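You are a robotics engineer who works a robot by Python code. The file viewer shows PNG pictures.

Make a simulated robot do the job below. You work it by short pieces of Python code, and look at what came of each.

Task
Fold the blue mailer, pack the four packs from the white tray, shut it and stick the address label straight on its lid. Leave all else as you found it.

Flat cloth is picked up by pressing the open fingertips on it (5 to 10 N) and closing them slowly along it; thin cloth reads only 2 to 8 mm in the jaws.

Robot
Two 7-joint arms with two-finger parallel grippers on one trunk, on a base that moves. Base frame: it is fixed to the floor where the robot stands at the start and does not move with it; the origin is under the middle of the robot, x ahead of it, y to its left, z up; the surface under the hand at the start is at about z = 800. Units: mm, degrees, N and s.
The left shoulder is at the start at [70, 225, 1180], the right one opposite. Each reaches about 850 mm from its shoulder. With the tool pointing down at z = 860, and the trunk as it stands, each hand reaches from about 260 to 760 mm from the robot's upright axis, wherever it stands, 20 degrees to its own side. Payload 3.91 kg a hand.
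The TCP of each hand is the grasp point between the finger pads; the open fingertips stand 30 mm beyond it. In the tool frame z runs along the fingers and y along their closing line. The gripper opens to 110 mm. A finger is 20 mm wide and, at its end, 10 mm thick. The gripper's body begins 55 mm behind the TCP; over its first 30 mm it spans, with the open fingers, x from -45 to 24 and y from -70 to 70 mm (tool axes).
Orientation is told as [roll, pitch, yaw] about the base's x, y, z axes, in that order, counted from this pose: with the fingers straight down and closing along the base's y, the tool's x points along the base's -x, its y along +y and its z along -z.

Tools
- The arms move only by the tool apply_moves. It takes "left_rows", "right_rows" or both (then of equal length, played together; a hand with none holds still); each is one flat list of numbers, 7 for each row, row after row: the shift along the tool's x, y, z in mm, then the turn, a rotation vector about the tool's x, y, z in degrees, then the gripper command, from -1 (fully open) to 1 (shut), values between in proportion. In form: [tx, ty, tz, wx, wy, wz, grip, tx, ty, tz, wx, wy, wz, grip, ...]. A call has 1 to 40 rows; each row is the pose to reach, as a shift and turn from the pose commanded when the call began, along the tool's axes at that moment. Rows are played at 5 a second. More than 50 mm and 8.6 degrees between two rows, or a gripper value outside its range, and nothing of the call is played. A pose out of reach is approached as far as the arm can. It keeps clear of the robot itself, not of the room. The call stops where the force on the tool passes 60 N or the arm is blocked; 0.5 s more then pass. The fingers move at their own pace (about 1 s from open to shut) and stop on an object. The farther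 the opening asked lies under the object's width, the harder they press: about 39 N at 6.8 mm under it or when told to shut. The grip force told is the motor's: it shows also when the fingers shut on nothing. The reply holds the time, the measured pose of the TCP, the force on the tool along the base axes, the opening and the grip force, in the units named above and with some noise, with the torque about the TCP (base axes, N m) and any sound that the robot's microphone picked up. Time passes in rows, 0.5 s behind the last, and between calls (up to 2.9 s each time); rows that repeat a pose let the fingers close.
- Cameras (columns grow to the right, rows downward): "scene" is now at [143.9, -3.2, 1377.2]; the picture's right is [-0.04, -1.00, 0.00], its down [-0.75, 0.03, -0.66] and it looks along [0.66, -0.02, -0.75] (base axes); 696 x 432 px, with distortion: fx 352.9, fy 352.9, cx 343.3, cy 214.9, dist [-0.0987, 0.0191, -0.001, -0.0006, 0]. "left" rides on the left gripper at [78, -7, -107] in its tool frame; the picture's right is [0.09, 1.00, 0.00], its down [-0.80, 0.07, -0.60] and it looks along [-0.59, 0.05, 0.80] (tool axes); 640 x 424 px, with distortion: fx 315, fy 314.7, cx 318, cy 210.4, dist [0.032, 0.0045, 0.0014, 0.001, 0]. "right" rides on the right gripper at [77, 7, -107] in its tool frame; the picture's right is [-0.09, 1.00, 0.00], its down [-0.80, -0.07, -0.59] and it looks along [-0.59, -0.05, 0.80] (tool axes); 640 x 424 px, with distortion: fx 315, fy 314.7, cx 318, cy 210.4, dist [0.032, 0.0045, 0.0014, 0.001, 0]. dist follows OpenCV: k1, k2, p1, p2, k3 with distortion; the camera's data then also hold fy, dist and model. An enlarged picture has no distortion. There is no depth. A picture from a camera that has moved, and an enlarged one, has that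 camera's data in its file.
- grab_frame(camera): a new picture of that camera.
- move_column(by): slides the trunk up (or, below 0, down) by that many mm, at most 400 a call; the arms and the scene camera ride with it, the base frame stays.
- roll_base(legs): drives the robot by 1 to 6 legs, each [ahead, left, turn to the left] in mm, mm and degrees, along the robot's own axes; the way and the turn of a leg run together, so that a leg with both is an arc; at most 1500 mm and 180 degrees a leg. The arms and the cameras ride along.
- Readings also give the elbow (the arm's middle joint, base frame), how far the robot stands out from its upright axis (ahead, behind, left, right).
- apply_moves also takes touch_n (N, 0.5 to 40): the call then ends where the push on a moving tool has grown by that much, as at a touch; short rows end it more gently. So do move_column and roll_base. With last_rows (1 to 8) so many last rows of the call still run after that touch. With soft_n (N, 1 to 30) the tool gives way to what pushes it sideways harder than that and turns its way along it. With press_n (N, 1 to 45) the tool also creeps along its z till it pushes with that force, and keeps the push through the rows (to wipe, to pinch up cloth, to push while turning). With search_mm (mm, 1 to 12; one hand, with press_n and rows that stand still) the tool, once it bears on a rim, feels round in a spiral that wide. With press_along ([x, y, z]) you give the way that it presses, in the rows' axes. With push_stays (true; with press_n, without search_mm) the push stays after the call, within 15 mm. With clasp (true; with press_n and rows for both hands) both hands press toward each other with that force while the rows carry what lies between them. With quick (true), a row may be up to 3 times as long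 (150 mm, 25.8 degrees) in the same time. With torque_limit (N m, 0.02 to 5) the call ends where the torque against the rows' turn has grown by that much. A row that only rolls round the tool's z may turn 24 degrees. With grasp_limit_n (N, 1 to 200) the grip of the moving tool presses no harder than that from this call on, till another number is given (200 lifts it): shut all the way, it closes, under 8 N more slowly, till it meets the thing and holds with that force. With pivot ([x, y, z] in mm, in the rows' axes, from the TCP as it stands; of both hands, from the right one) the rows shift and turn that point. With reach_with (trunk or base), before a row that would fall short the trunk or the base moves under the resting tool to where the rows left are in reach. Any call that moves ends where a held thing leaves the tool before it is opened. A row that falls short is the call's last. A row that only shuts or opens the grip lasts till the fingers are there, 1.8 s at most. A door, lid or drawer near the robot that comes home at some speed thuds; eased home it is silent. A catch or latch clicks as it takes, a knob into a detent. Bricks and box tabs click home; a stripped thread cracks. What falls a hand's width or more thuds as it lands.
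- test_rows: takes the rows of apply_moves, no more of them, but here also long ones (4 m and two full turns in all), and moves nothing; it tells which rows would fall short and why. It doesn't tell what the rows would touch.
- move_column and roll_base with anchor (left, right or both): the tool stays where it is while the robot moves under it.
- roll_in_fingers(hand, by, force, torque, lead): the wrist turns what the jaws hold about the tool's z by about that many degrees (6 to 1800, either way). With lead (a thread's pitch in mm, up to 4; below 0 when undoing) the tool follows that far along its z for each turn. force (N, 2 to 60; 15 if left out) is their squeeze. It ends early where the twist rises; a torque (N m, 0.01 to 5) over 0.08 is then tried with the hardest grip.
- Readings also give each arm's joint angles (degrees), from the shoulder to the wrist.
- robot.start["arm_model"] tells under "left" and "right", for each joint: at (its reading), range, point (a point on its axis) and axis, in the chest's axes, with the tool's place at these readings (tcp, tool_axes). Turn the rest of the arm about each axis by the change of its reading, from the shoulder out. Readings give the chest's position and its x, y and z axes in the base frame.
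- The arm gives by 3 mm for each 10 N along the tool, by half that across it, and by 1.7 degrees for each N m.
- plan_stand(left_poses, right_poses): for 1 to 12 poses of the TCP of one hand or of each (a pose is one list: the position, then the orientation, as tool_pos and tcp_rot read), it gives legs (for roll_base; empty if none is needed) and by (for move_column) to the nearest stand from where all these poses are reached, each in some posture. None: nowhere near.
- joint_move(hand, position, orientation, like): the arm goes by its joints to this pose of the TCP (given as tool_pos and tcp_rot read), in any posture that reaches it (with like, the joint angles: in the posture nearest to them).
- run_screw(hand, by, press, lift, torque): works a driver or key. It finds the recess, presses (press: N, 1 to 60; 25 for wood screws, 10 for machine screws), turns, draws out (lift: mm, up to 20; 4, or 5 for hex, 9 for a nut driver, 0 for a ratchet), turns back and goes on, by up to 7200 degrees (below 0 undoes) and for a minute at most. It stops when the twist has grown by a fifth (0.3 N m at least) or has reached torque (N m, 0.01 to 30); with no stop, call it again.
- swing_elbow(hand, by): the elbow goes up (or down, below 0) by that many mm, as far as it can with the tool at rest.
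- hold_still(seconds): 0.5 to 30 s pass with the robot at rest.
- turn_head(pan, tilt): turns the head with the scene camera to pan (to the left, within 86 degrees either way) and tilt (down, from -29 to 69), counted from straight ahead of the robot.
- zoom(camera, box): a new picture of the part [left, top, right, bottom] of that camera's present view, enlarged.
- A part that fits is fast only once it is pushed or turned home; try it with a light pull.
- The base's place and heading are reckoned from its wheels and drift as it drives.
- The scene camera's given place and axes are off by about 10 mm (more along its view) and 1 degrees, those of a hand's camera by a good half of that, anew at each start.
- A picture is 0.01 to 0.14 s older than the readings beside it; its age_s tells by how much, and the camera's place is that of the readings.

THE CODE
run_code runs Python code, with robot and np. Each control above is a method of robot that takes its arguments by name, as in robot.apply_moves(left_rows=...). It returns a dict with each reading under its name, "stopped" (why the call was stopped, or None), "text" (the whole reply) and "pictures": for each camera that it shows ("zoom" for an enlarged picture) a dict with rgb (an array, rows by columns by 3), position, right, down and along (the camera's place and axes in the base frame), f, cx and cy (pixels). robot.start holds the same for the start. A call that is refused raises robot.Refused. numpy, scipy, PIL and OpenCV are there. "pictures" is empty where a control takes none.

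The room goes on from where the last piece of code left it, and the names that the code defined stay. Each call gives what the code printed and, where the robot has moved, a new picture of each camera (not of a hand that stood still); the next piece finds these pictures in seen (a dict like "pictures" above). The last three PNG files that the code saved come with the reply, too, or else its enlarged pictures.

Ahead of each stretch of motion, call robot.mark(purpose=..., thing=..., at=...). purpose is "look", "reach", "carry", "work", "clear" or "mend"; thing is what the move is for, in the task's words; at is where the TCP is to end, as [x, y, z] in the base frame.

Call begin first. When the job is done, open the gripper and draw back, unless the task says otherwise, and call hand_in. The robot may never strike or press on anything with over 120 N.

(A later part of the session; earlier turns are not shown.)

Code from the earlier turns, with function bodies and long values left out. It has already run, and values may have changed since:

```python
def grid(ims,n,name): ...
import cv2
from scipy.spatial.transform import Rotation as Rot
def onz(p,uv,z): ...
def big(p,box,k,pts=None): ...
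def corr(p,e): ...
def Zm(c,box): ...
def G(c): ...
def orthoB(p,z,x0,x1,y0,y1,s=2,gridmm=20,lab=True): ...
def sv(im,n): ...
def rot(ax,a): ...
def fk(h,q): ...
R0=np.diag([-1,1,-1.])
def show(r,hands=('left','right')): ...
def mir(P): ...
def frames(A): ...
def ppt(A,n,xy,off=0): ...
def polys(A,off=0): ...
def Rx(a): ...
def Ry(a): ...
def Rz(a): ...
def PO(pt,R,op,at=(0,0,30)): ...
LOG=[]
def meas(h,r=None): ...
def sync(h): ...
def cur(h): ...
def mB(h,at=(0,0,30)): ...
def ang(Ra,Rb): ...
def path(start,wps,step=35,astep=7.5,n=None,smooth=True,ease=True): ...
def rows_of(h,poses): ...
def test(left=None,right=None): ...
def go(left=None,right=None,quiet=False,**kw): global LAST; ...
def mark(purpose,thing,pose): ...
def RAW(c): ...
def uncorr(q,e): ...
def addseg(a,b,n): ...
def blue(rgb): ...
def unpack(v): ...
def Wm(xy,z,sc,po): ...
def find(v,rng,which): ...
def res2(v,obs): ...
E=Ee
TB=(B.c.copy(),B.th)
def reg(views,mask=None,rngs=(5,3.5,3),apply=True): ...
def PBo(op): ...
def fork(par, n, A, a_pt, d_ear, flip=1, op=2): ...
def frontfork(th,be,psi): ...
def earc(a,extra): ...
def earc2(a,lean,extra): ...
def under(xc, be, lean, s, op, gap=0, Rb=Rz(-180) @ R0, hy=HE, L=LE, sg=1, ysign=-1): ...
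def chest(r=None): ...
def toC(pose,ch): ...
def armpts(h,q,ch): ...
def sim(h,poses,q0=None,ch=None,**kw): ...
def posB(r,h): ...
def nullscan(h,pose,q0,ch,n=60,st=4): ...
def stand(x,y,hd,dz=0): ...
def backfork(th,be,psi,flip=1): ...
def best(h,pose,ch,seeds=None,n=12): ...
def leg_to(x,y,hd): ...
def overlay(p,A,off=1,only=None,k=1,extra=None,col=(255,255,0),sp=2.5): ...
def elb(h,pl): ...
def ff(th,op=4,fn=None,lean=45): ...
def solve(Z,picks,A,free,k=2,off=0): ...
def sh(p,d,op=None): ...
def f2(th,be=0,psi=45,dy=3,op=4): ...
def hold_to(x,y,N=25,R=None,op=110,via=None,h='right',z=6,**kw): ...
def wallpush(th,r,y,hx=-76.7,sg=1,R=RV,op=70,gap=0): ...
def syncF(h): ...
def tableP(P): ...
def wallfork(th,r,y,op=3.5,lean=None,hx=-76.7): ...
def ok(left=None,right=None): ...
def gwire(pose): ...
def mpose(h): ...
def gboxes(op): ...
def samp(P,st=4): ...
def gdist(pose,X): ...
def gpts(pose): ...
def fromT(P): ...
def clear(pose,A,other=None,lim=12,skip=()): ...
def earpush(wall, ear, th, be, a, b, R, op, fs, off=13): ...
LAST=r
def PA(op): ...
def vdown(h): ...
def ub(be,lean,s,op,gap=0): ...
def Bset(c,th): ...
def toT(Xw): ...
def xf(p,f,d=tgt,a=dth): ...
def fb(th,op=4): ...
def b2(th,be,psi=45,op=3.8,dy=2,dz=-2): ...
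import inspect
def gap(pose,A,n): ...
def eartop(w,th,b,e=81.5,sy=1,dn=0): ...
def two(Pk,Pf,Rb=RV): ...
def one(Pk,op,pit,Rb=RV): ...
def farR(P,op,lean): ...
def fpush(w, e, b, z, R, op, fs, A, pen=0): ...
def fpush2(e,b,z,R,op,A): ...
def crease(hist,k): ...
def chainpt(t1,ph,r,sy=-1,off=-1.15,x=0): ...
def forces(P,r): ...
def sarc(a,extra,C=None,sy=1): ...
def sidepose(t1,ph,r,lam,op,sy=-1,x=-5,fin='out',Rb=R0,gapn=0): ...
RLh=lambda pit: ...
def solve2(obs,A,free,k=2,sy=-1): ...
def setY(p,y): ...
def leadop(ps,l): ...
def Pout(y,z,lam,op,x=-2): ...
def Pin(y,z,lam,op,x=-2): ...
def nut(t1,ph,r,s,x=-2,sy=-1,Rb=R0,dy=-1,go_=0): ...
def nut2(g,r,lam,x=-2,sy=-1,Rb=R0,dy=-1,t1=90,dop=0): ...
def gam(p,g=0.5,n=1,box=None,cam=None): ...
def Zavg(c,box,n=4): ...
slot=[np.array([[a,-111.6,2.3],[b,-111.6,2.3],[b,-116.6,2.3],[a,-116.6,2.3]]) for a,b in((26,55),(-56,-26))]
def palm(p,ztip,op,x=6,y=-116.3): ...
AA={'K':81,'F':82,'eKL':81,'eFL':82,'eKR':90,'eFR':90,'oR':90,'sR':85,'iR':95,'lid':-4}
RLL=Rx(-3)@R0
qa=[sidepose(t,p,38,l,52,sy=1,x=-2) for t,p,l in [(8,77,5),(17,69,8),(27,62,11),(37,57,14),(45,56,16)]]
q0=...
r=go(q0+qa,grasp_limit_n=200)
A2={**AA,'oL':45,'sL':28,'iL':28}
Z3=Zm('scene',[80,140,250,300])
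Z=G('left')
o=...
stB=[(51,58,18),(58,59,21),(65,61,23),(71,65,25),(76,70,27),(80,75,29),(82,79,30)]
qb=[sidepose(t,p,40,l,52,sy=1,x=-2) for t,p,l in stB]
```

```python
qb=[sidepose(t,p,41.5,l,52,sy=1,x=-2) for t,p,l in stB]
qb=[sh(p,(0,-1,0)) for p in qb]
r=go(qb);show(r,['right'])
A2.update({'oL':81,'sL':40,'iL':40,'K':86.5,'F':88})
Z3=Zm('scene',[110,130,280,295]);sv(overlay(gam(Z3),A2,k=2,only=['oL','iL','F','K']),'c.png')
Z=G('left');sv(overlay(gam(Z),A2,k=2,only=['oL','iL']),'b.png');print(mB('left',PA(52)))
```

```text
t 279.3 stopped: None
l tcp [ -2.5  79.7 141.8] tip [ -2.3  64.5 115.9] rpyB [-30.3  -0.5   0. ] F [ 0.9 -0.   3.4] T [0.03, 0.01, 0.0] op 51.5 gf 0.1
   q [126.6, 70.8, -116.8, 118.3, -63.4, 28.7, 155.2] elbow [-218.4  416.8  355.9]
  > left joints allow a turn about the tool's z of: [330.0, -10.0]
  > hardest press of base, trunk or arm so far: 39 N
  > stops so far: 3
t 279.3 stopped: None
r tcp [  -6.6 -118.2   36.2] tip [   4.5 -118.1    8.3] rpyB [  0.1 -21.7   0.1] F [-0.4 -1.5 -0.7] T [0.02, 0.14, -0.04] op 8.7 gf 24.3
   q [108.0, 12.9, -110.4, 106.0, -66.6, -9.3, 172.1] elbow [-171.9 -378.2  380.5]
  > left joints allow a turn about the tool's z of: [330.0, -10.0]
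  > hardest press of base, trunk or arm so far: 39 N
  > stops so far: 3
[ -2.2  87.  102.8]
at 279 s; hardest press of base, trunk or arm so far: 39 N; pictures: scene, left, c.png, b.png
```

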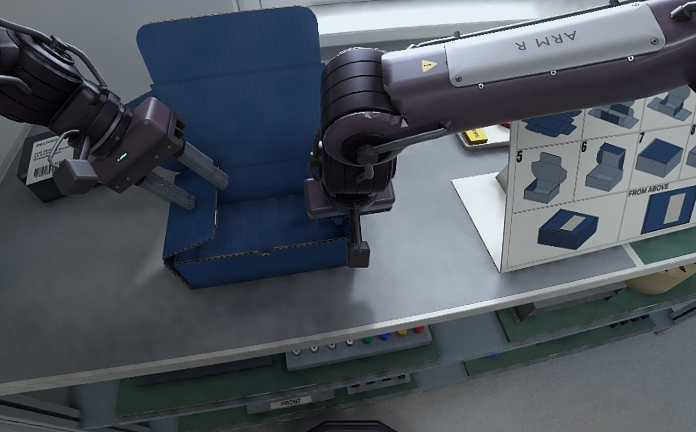

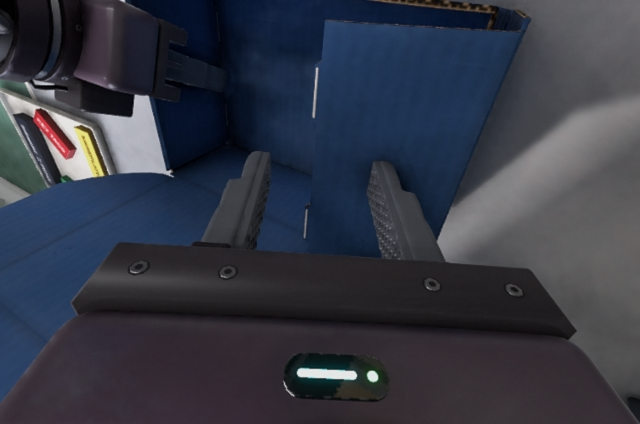

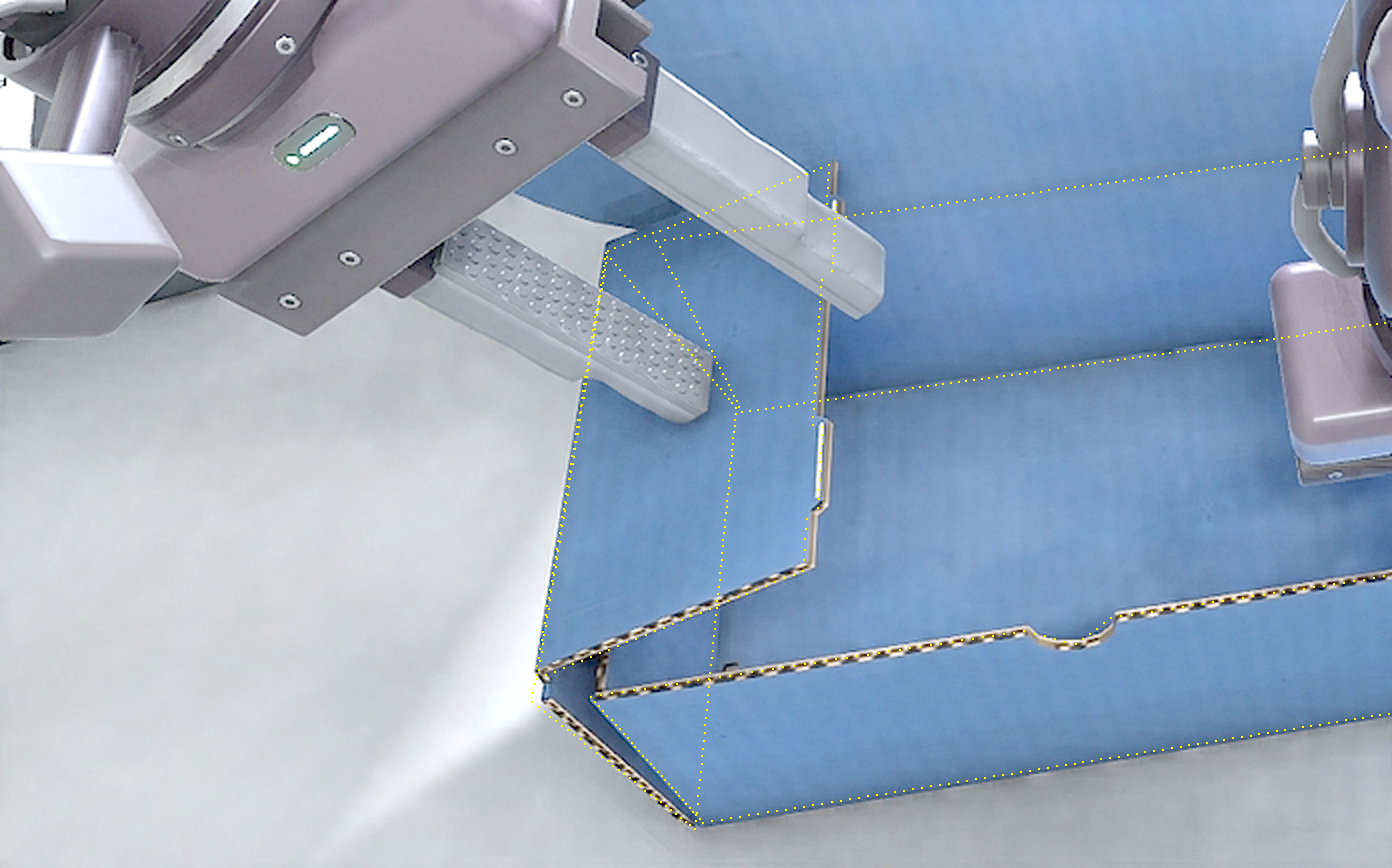

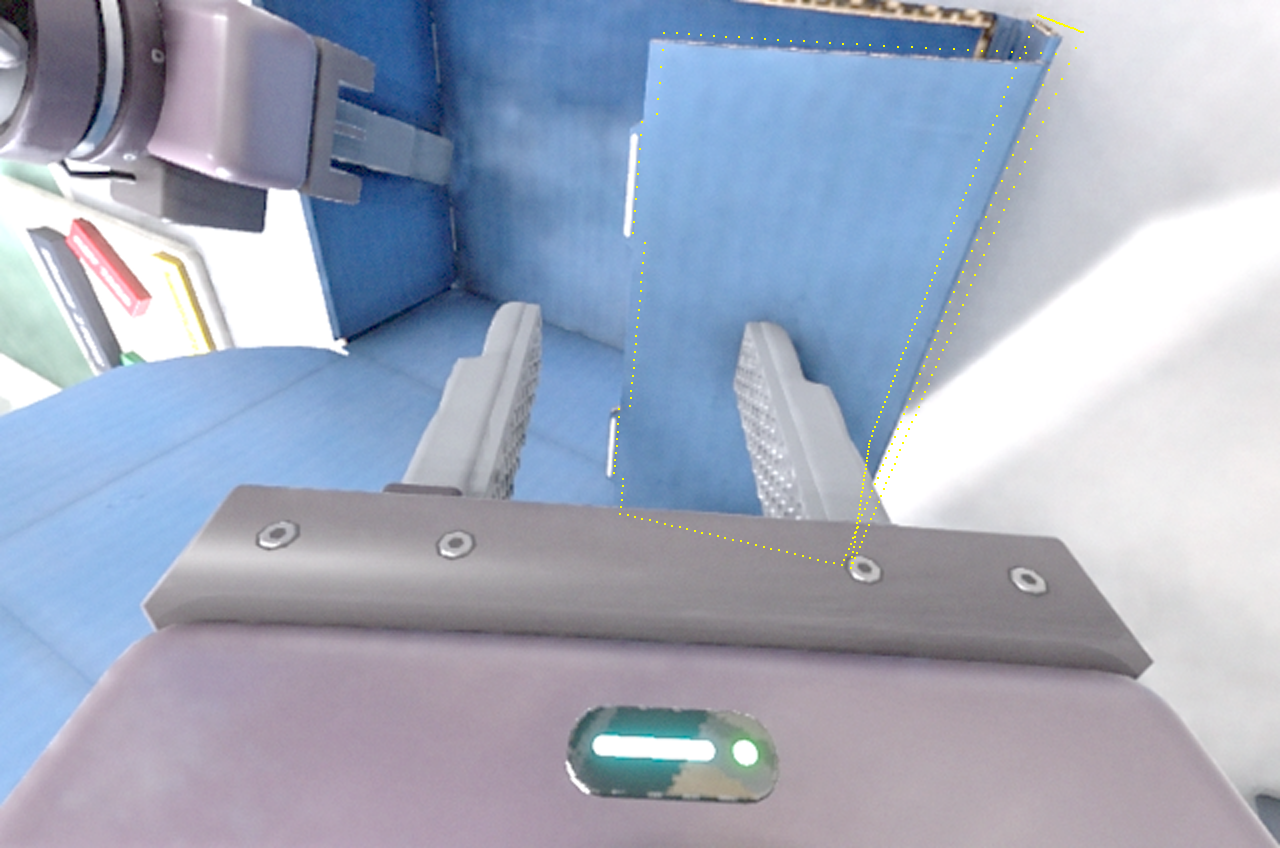

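```python
syncF('left');print(cur('left')[0])
def PoutL(y,z,lam,op,x=-2): return PO((x,y,z),Rx(-lam)@R0,op,PA(op))
def PinL(y,z,lam,op,x=-2): return PO((x,y,z),Rx(-lam)@R0,op,PBo(op))
c=cur('left');Po=c[0]+c[1]@PA(52);print(Po)
y0,z0=Po[1],Po[2]
ex1=[PoutL(y0,z0,29.5,50),PoutL(y0,z0-.5,28,39),PoutL(y0,z0-1,25,27),PoutL(y0,z0-1,21,16),PoutL(y0,z0-1,17.5,9),PoutL(y0,z0-1,15,8)]
yi,zi=y0-7.7,z0+1
ex2=[PinL(yi+.3,zi,14,14),PinL(yi+.6,zi,13,27),PinL(yi+.8,zi,13,42),PinL(yi+.8,zi-.3,13,56),PinL(yi+.6,zi-1,14,67),PinL(yi,zi-2.5,18,70),PinL(yi-1,zi-5,22,68)]
stC=[nut(82,88,51,66,sy=1,dy=-1.5,go_=3),nut(86,87,51,66,sy=1,dy=-1.5,go_=1),nut(90,87,51,66,sy=1,dy=-1.5)]
seq=leadop(ex1,1.0)[:-1]+leadop([ex1[-1]]+ex2+stC,0.8)
for p in seq: print(p[0].round(0),round(p[2],1),Rot.from_matrix(p[1]@R0).as_euler('xyz',degrees=True).round(1)[0],(p[0]+p[1]@PA(p[2])).round(0))
ok(seq)
r=go(seq);show(r,['right'])
A2.update({'oL':90,'sL':40,'iL':47})
Z3=Zm('scene',[110,130,280,295]);sv(overlay(gam(Z3),A2,k=2,only=['oL','iL','F','K']),'c.png')
Z=G('left');sv(overlay(gam(Z),A2,k=2,only=['oL','iL']),'b.png')
```

```text
[ -2.6  79.5 140.9]
[ -2.3  86.8 101.9]
[ -2.  80. 140.] 39.0 -29.5 [ -2.  82. 105.]
[ -2.  84. 137.] 27.0 -28.0 [ -2.  81. 104.]
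[ -2.  87. 134.] 16.0 -25.0 [ -2.  82. 103.]
[ -2.  90. 132.] 9.0 -21.0 [ -2.  84. 102.]
[ -2.  92. 131.] 8.0 -17.5 [ -2.  86. 101.]
[ -2.  91. 131.] 12.8 -15.0 [ -2.  89. 100.]
[ -2.  93. 130.] 24.4 -14.0 [-2. 98. 98.]
[ -2. 100. 129.] 39.0 -13.0 [ -2. 112.  95.]
[ -2. 107. 127.] 53.2 -13.0 [ -2. 126.  92.]
[ -2. 114. 126.] 64.8 -13.0 [ -2. 139.  89.]
[ -2. 119. 123.] 69.4 -14.0 [ -2. 146.  85.]
[ -2. 122. 118.] 68.4 -18.0 [ -2. 145.  79.]
[ -2. 121. 113.] 64.0 -22.0 [ -2. 139.  73.]
[ -2. 117. 107.] 61.6 -26.6 [ -2. 132.  66.]
[ -2. 110. 107.] 60.5 -24.0 [ -2. 125.  67.]
[ -2. 102. 106.] 60.4 -20.4 [ -2. 120.  67.]
t 283.3 stopped: None
l tcp [ -1.7 102.6 102.9] tip [-1.7 92.1 74.8] rpyB [-20.5   0.    0.1] F [-0.1  1.4  1.3] T [-0.01, 0.06, -0.02] op 60.9 gf 1.9
   q [126.3, 67.2, -120.9, 117.7, -67.7, 23.2, 153.3] elbow [-204.6  405.5  366.7]
  > left joints allow a turn about the tool's z of: [330.0, -20.0]
  > hardest press of base, trunk or arm so far: 39 N
  > stops so far: 3
t 283.3 stopped: None
r tcp [  -5.1 -118.4   35.3] tip [   6.  -118.5    7.4] rpyB [ -0.1 -21.7   0.2] F [-0.7 -2.7 -0.9] T [-0.0, 0.11, 0.03] op 8.7 gf 23.9
   q [108.1, 13.0, -110.3, 106.1, -66.7, -9.2, 172.0] elbow [-176.2 -379.2  377.8]
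  > left joints allow a turn about the tool's z of: [330.0, -20.0]
  > hardest press of base, trunk or arm so far: 39 N
  > stops so far: 3
at 283 s; hardest press of base, trunk or arm so far: 39 N; pictures: scene, left, c.png, b.png
```

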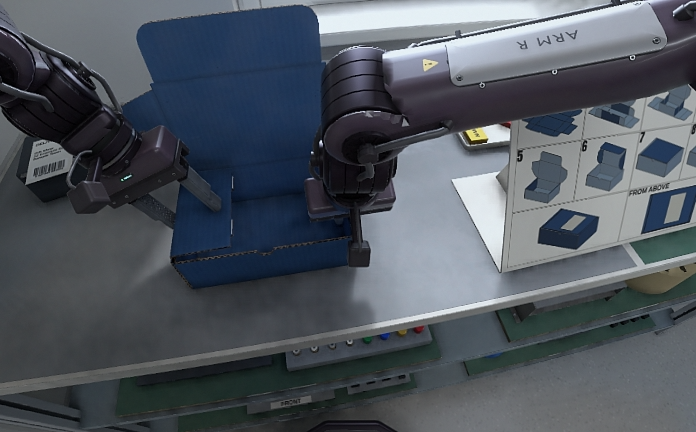

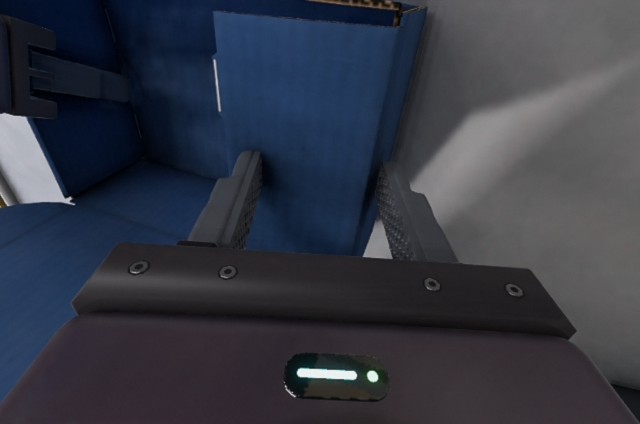

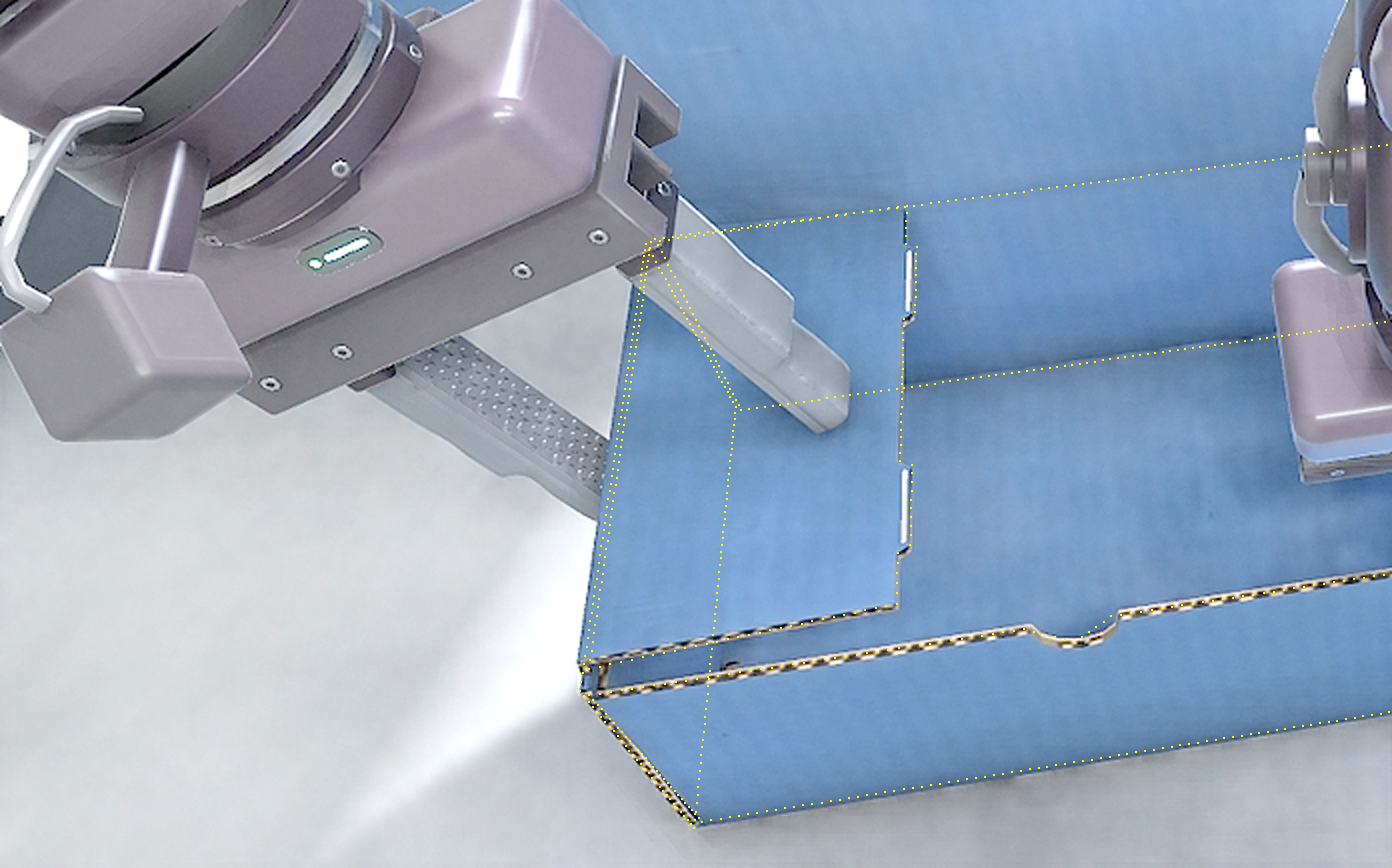

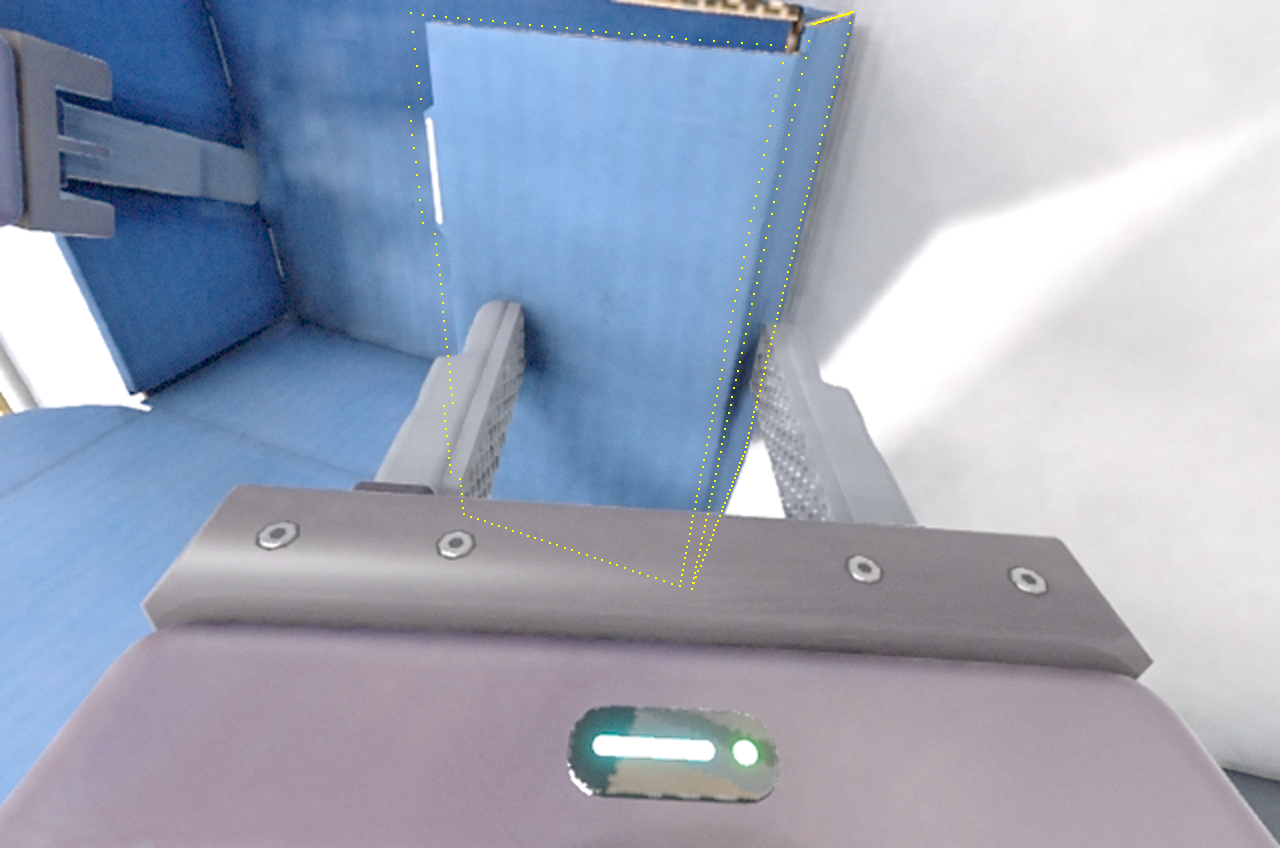

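```python
syncF('left')
def pitched(ps,p,x):
    tip=ps[0]+30*ps[1][:,2];tip[0]=x;return PO(tip,Ry(-p)@ps[1],ps[2])
rows=((3,51,15,0),(11,51,11,0),(20,51,7,0),(29,52,3.5,1),(38,53,1,3),(47,54,-.5,6),(55,55,-1.5,9),(63,56,-1.5,12),(70,57,-1.5,15),(76,58,-1.5,18),(81,59,-1,20.5),(85,60,-.7,22),(88,61,0,23),(90,62,0,23))
nc=[pitched(nut2(g,r_,l,sy=1,dy=-1),p,-2+8*p/23) for g,r_,l,p in rows]
nc.append((nc[-1][0],nc[-1][1],5.4))
nc=leadop(nc,1.0);nc.append(nc[-1])
for p in nc: print((p[0]+30*p[1][:,2]).round(1),round(p[2],1))
elb('left',nc);ok(nc)
r=go(nc);show(r,['right'])
A2.update({'oL':90,'sL':75,'iL':105})
slotL=[s*[1,-1,1] for s in slot]
Z3=Zavg('scene',[160,190,260,275],3);sv(overlay(gam(Z3),A2,k=2,only=['iL'],extra=slotL),'c.png')
Z6=Zavg('left',[268,110,378,200],3);sv(cv2.resize(gam(Z6,.7)['rgb'],None,fx=1.5,fy=1.5,interpolation=cv2.INTER_CUBIC),'a.png')
```

```text
[-2.  92.1 74.8] 57.6
[-2.  92.3 69.5] 55.4
[-2.  93.1 63.5] 53.0
[-1.7 94.1 56.9] 49.6
[-1.  95.7 50.2] 45.3
[ 0.1 98.2 43.3] 41.1
[  1.1 101.1  37.5] 35.3
[  2.2 104.1  32. ] 29.6
[  3.2 107.1  27.8] 24.4
[  4.3 109.8  24.5] 19.2
[  5.1 112.   22. ] 14.9
[  5.7 113.8  20.1] 11.1
[  6.  115.   18.6] 9.0
[  6.  116.1  17.4] 5.4
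[  6.  116.1  17.4] 5.4
[  6.  116.1  17.4] 5.4
left err 0.2 0.0 elbow min [-188.8  347.1  378.2] max [-153.6  390.7  401.9] 
  qmin [ 123.6   49.8 -128.5  115.   -74.1  -15.5  155.6] qmax [ 126.3   61.3 -120.9  131.   -67.5   22.3  169.5]
t 286.6 stopped: None
l tcp [ -7.4 114.9  52.3] tip [  4.3 115.   24.7] rpyB [  0.2 -22.9  -0.3] F [-1.2  1.8 15. ] T [0.06, 0.05, 0.14] op 8.8 gf 21.3
   q [123.1, 59.5, -125.3, 132.1, -70.3, -14.7, 168.4] elbow [-175.9  381.8  371.8]
  > left joints allow a turn about the tool's z of: [340.0, 0.0]
  > hardest press of base, trunk or arm so far: 39 N
  > stops so far: 3
t 286.6 stopped: None
r tcp [  -5.7 -119.7   36.4] tip [   5.4 -119.7    8.5] rpyB [ -0.2 -21.6   0.1] F [-0.  -5.2  0.7] T [-0.14, 0.23, -0.04] op 8.7 gf 23.1
   q [108.3, 12.9, -110.2, 105.8, -67.1, -8.6, 171.9] elbow [-176.5 -379.6  377.3]
  > left joints allow a turn about the tool's z of: [340.0, 0.0]
  > hardest press of base, trunk or arm so far: 39 N
  > stops so far: 3
at 287 s; hardest press of base, trunk or arm so far: 39 N; pictures: scene, left, c.png, a.png
```

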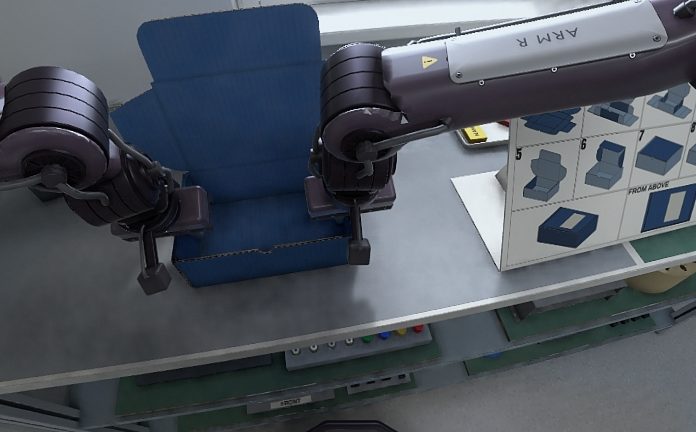

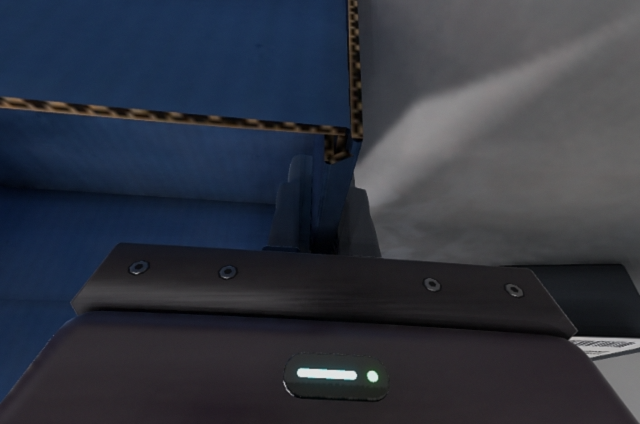

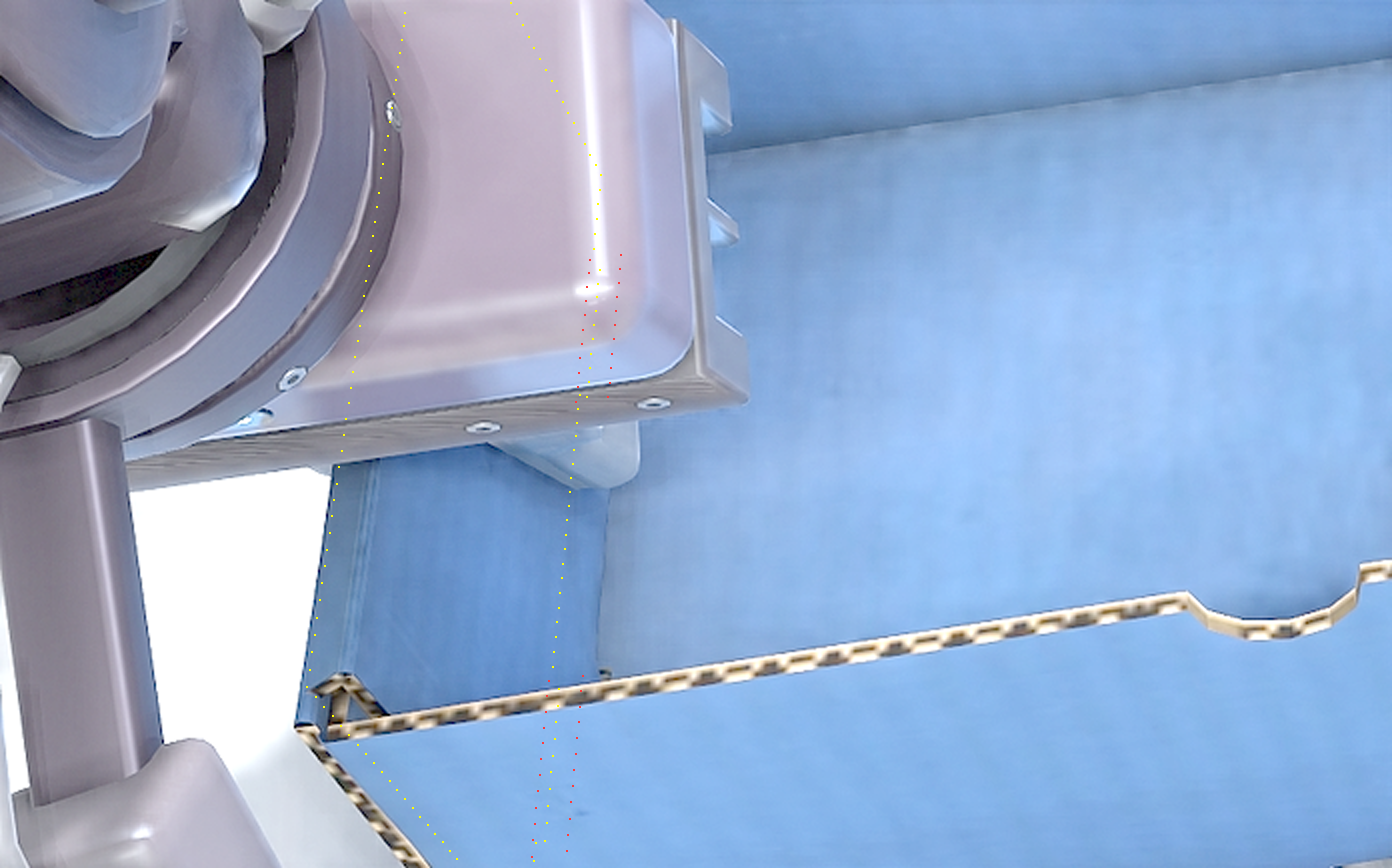

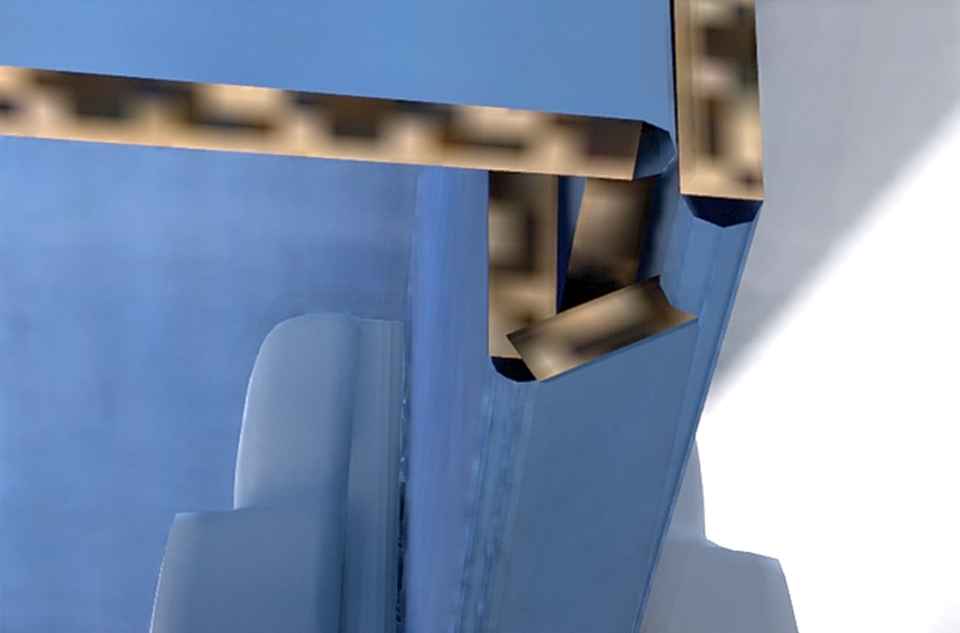

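```python
pp=[palm(23,z,5.4,x=6,y=116) for z in(13,9,5,1,-2,-4.5,-7,-9,-10)]
ok(pp)
r=go(pp);show(r,['right'])
Z6=Zavg('left',[268,110,378,200],3);sv(cv2.resize(gam(Z6,.7)['rgb'],None,fx=1.5,fy=1.5,interpolation=cv2.INTER_CUBIC),'a.png')
```

```text
t 288.6 stopped: None
l tcp [ -6.6 113.9  37.1] tip [  4.9 114.    9.4] rpyB [  0.2 -22.6  -0.1] F [-0.7  3.1 45.7] T [0.12, 0.81, 0.17] op 9.2 gf 23.5
   q [116.0, 60.2, -121.6, 130.3, -70.4, -18.0, 166.7] elbow [-171.   381.9  355.4]
  > left joints allow a turn about the tool's z of: [340.0, 0.0]
  > heard: click, click
  > hardest press of base, trunk or arm so far: 39 N
  > stops so far: 3
t 288.6 stopped: None
r tcp [  -6.1 -119.7   36.8] tip [   5.  -119.7    8.9] rpyB [ -0.1 -21.6   0. ] F [ 2.  -4.   1.2] T [-0.07, 0.31, -0.03] op 8.7 gf 23.7
   q [108.0, 12.7, -110.5, 105.3, -66.8, -8.7, 171.7] elbow [-173.7 -379.4  379.1]
  > left joints allow a turn about the tool's z of: [340.0, 0.0]
  > heard: click, click
  > hardest press of base, trunk or arm so far: 39 N
  > stops so far: 3
at 289 s; hardest press of base, trunk or arm so far: 39 N; pictures: scene, left, a.png
```

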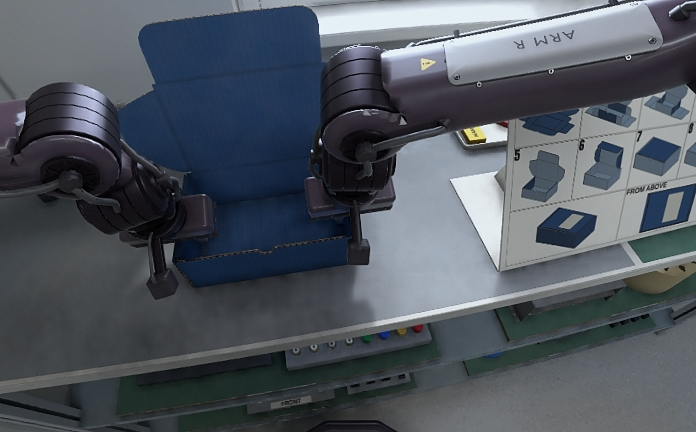

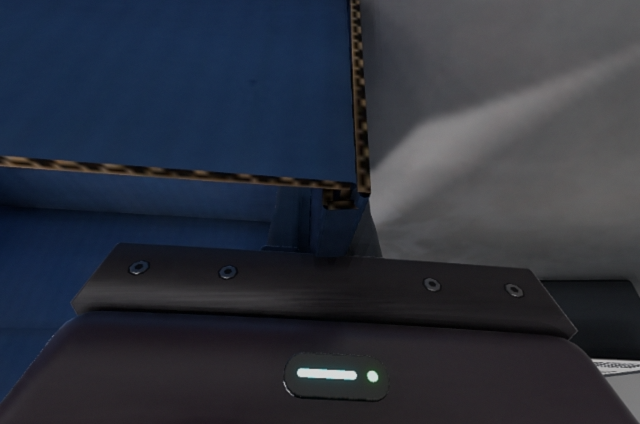

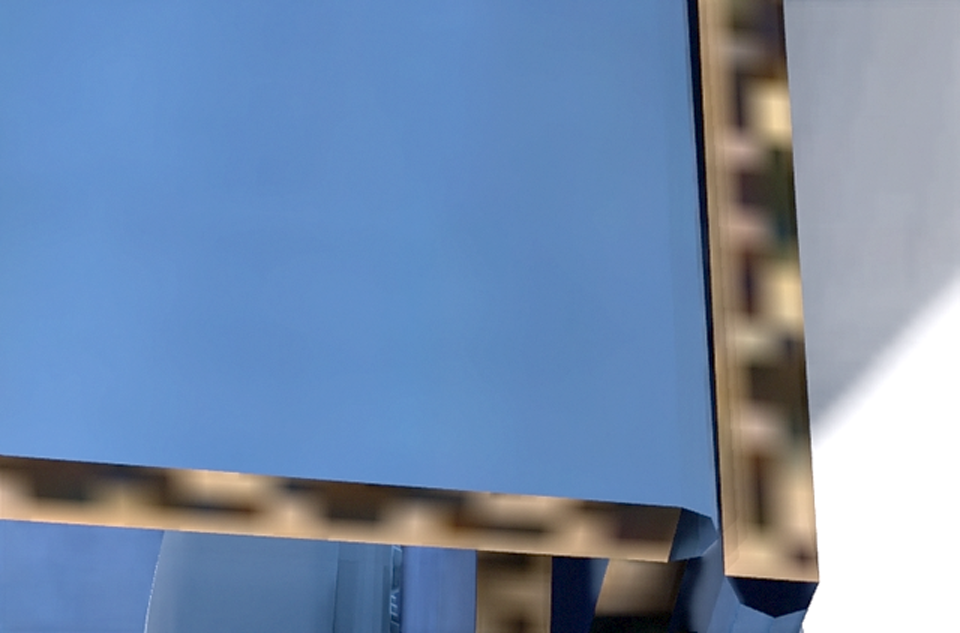

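```python
print(robot.start['text'][-700:] if 'text' in robot.start else list(robot.start.keys()))
for r_ in LOG[-45:]: print(r_['time'],list(r_['pictures'].keys()),end=' | ')
def lp(t,c):
    r_=[x for x in LOG if abs(x['time']-t)<.06 and c in x['pictures']][-1];return corr(r_['pictures'][c],E[c])
PL=lp(279.3,'left');PS=lp(222.1,'scene')
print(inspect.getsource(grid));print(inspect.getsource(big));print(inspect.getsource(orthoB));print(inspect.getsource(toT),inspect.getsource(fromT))
def crop(p,x0,y0,x1,y1,k):
    im=cv2.resize(p['rgb'][y0:y1,x0:x1],None,fx=k,fy=k,interpolation=cv2.INTER_CUBIC).copy()
    for x in range((x0//10+1)*10,x1,10): cv2.line(im,(int((x-x0+.5)*k),0),(int((x-x0+.5)*k),8),(255,0,0),1);cv2.putText(im,str(x),(int((x-x0+.5)*k)-12,20),0,.4,(255,0,0),1)
    for y in range((y0//10+1)*10,y1,10): cv2.line(im,(0,int((y-y0+.5)*k)),(8,int((y-y0+.5)*k)),(255,0,0),1);cv2.putText(im,str(y),(10,int((y-y0+.5)*k)+4),0,.4,(255,0,0),1)
    return im
sv(crop(PL,0,80,130,210,7),'a.png');sv(crop(PS,415,55,535,165,8),'b.png')
```

```text
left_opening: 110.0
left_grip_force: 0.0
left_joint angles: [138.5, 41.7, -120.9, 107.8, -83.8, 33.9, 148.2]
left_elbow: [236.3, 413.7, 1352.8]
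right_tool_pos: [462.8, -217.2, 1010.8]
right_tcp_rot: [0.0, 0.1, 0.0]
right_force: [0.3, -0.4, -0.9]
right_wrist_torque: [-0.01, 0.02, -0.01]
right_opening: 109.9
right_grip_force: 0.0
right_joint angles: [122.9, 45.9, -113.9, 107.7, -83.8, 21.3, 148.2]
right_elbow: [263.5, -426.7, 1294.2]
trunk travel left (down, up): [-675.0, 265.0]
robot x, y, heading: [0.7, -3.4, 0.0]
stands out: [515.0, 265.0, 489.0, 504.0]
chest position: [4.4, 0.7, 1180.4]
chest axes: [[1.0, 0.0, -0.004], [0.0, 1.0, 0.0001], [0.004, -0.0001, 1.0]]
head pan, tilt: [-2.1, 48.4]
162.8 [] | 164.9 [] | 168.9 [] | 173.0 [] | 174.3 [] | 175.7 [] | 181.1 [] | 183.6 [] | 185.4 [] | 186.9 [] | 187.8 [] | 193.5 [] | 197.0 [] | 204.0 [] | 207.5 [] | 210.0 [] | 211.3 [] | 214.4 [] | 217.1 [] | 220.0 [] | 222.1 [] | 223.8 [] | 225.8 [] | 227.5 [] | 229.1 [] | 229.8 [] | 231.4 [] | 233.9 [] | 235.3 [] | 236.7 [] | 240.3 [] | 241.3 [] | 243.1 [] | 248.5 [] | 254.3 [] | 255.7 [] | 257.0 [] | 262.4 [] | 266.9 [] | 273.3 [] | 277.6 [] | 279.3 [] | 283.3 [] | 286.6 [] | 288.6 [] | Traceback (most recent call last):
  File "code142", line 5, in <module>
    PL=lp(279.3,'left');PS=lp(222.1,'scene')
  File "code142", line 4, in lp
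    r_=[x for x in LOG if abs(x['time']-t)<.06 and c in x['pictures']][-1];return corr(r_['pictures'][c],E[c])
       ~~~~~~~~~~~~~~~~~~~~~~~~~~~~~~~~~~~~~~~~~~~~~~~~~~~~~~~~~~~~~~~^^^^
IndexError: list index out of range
at 289 s; hardest press of base, trunk or arm so far: 39 N; pictures: none, as the robot has not moved
```

```python
syncF('right');cR=cur('right');cL=cur('left');print(cR[0],cL[0])
def relpath(y,first):
    a=[palm(22.5,z,o,x=5.5,y=y) for z,o in first]
    return a+path(a[-1],[palm(19,50,30,x=-4,y=y),palm(10,100,44,x=-16,y=y),palm(4,135,50,x=-26,y=y+np.sign(y)*10)],step=28)
pL=relpath(114,[(0,5.4),(9,24),(12,28),(16,28)]);pR=relpath(-119.5,[(9,5.4),(9.5,24),(12,28),(16,28)])
ok(pL,pR)
mark("clear","blue mailer",pR[-1])
r=go(pL,pR)
Z3=Zavg('scene',[150,150,380,300],2);sv(overlay(gam(Z3),{**A2,'sL':85,'iL':95},k=2,only=['base','F','K','oL','sL','oR','sR']),'c.png')
Z5=Zavg('scene',[410,55,560,165],2);sv(cv2.resize(Z5['rgb'],None,fx=2,fy=2),'b.png')
```

```text
[  -6.4 -119.1   36.6] [ -5.7 116.   17.6]
t 291.5 stopped: None
l tcp [-27.7 122.8 165.6] tip [-25.8 122.8 135.7] rpyB [-0.  -3.5 -0.5] F [ 0.5 -0.7  0.2] T [0.01, -0.04, 0.01] op 50.4 gf 0.0
   q [145.2, 53.2, -127.3, 122.7, -80.9, 27.1, 161.5] elbow [-207.5  367.4  443.1]
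r tcp [ -27.7 -128.2  166.1] tip [ -25.2 -128.   136.2] rpyB [ 0.3 -4.6  0.1] F [0.2 0.5 0.6] T [0.01, -0.01, 0.02] op 50.1 gf 0.1
   q [128.1, 12.8, -109.2, 99.4, -72.2, 30.2, 165.8] elbow [-219.7 -370.5  473.6]
  > left joints allow a turn about the tool's z of: [330.0, -10.0]
  > right joints allow a turn about the tool's z of: [10.0, -360.0]
  > hardest press of base, trunk or arm so far: 39 N
  > stops so far: 3
at 292 s; hardest press of base, trunk or arm so far: 39 N; pictures: scene, right, left, c.png, b.png
```

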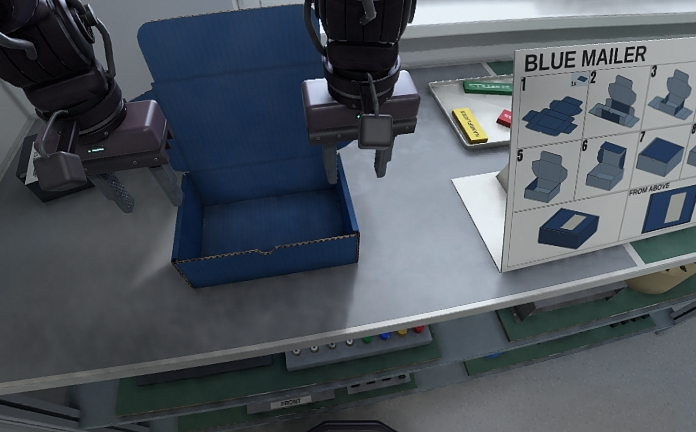

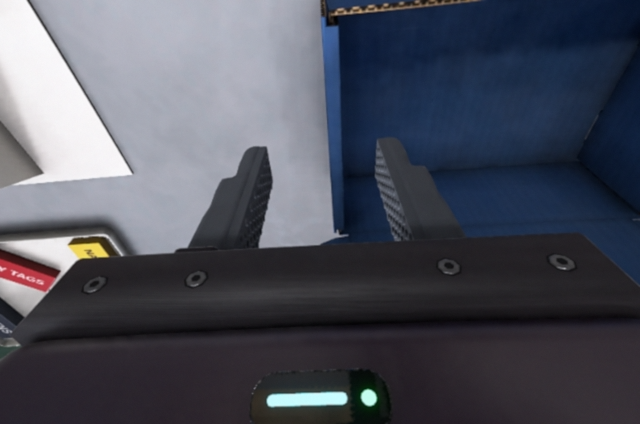

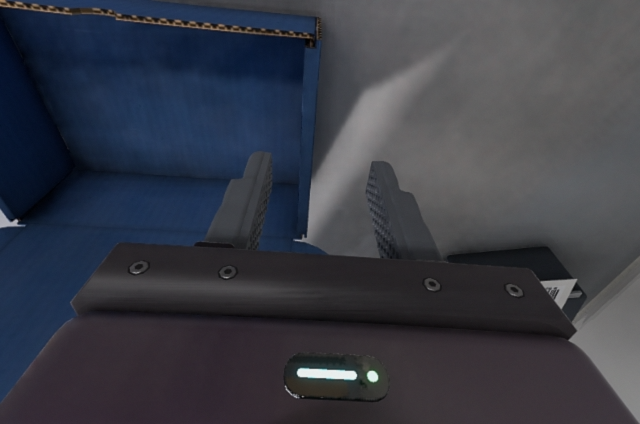

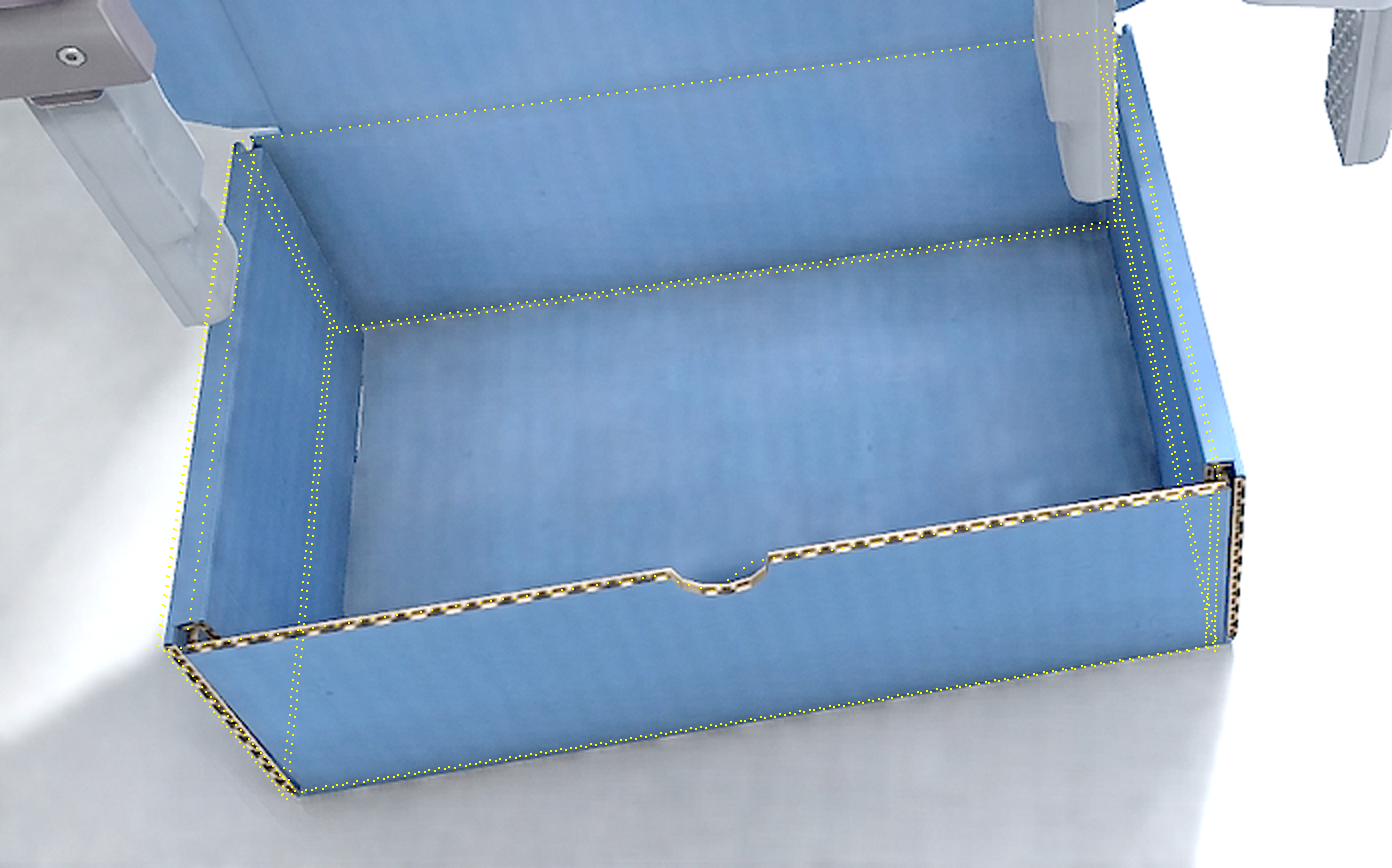

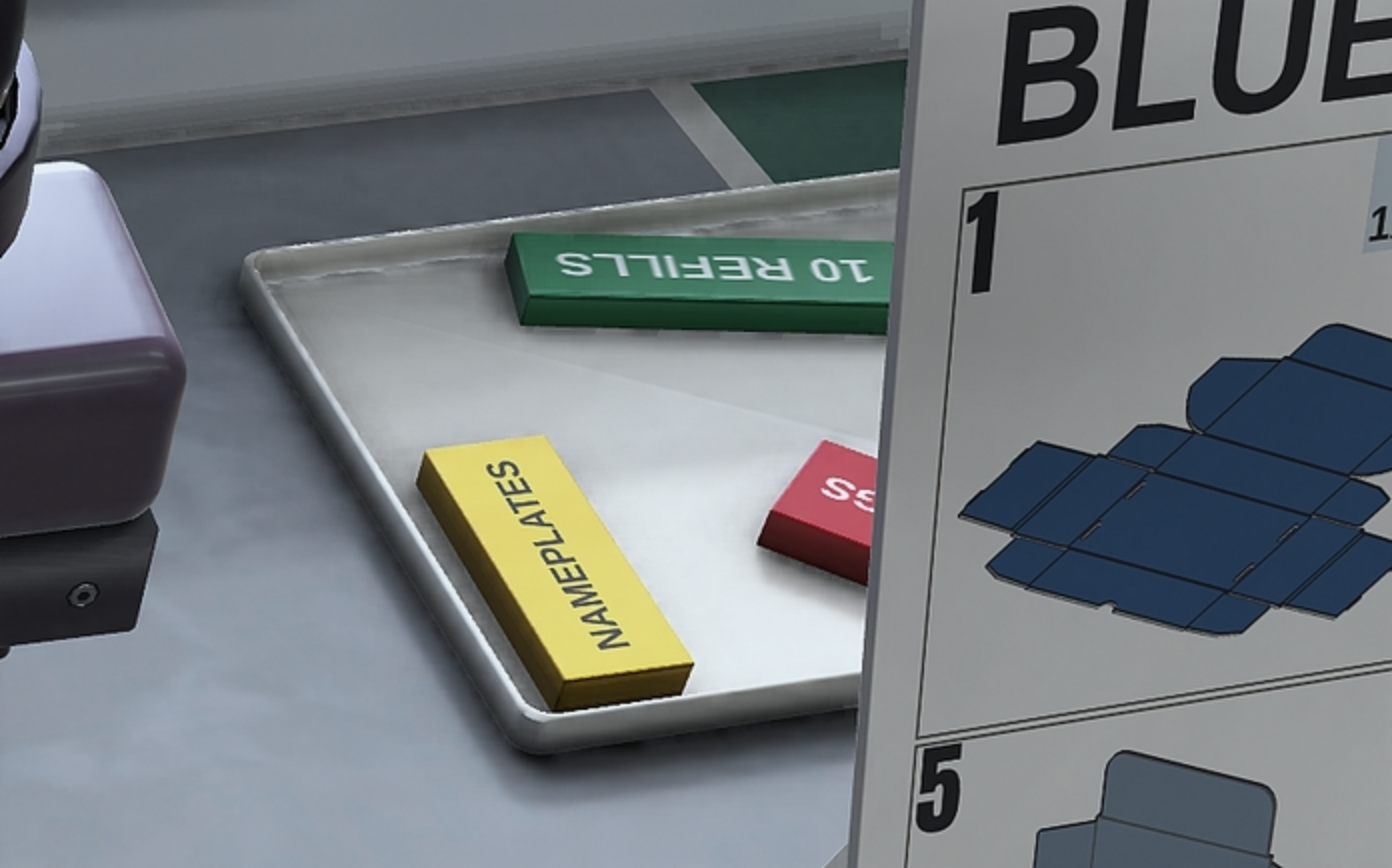

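```python
o=solve2([(Z3,[('base',(-76.7,120.4),(296,793)),('oR',(-77.4,-120.4),(1233,640)),('oL',(-77.4,198.8),(168,648)),('oR',(-77.4,-198.8),(1240,479)),('F',(-154.3,117.4),(190,648)),('K',(153.3,117.4),(255,133))])],{**A2,'oR':90,'oL':90,'ph':180},['dx','dy','dth','F','K'])
Z7=Zavg('right',[0,215,170,375],3);sv(cv2.resize(Z7['rgb'],None,fx=2,fy=2),'a.png')
def T_(p,uv,z,k=2): return toT(onz(p,(np.array(uv,float)+.5)/k-.5,TB.c[2]+z if hasattr(TB,'c') else 801.1+z)[0])
print(TB)
for z in(18,22):
    print(z,'yellow',[T_(Z5,u,z).round(0) for u in((426,450),(544,435),(693,664),(563,682))])
    print('green',[T_(Z5,u,z).round(0) for u in((512,234),(528,296),(893,242),(888,305))])
    print('red',[T_(Z5,u,z).round(0) for u in((822,441),(770,511))])
print('floor',[T_(Z5,u,3).round(0) for u in((417,482),(521,324),(758,544),(553,708))])
print('tray rim',[T_(Z5,u,15).round(0) for u in((245,255),(527,722),(858,680),(897,172))])
S=G('scene');sv(cv2.resize(Zm('scene',[490,0,696,290])['rgb'],None,fx=2,fy=2),'b.png')
```

```text
{'dx': 0.2, 'dy': -3.5, 'dth': 0.5, 'F': 89.0, 'K': 85.0} res [ 2.  3. -1.  3.  4. -3. -1. -2. -3. -0. -1. -0.]
(array([ 588.5, -153.9,  801.1]), np.float64(-16.316422767968323))
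18 yellow [array([ 187., -383.,   18.]), array([ 187., -417.,   18.]), array([  89., -418.,   18.]), array([  88., -382.,   18.])]
green [array([ 283., -446.,   18.]), array([ 252., -439.,   18.]), array([ 258., -557.,   18.]), array([ 228., -540.,   18.])]
red [array([ 170., -492.,   18.]), array([ 144., -464.,   18.])]
22 yellow [array([ 182., -380.,   22.]), array([ 182., -414.,   22.]), array([  85., -414.,   22.]), array([  84., -379.,   22.])]
green [array([ 277., -443.,   22.]), array([ 246., -435.,   22.]), array([ 252., -552.,   22.]), array([ 222., -536.,   22.])]
red [array([ 165., -488.,   22.]), array([ 139., -461.,   22.])]
floor [array([ 192., -386.,    3.]), array([ 259., -444.,    3.]), array([ 148., -468.,    3.]), array([  95., -387.,    3.])]
tray rim [array([ 292., -366.,   15.]), array([  79., -370.,   15.]), array([  78., -459.,   15.]), array([ 298., -579.,   15.])]
at 292 s; hardest press of base, trunk or arm so far: 39 N; pictures: a.png, b.png
```

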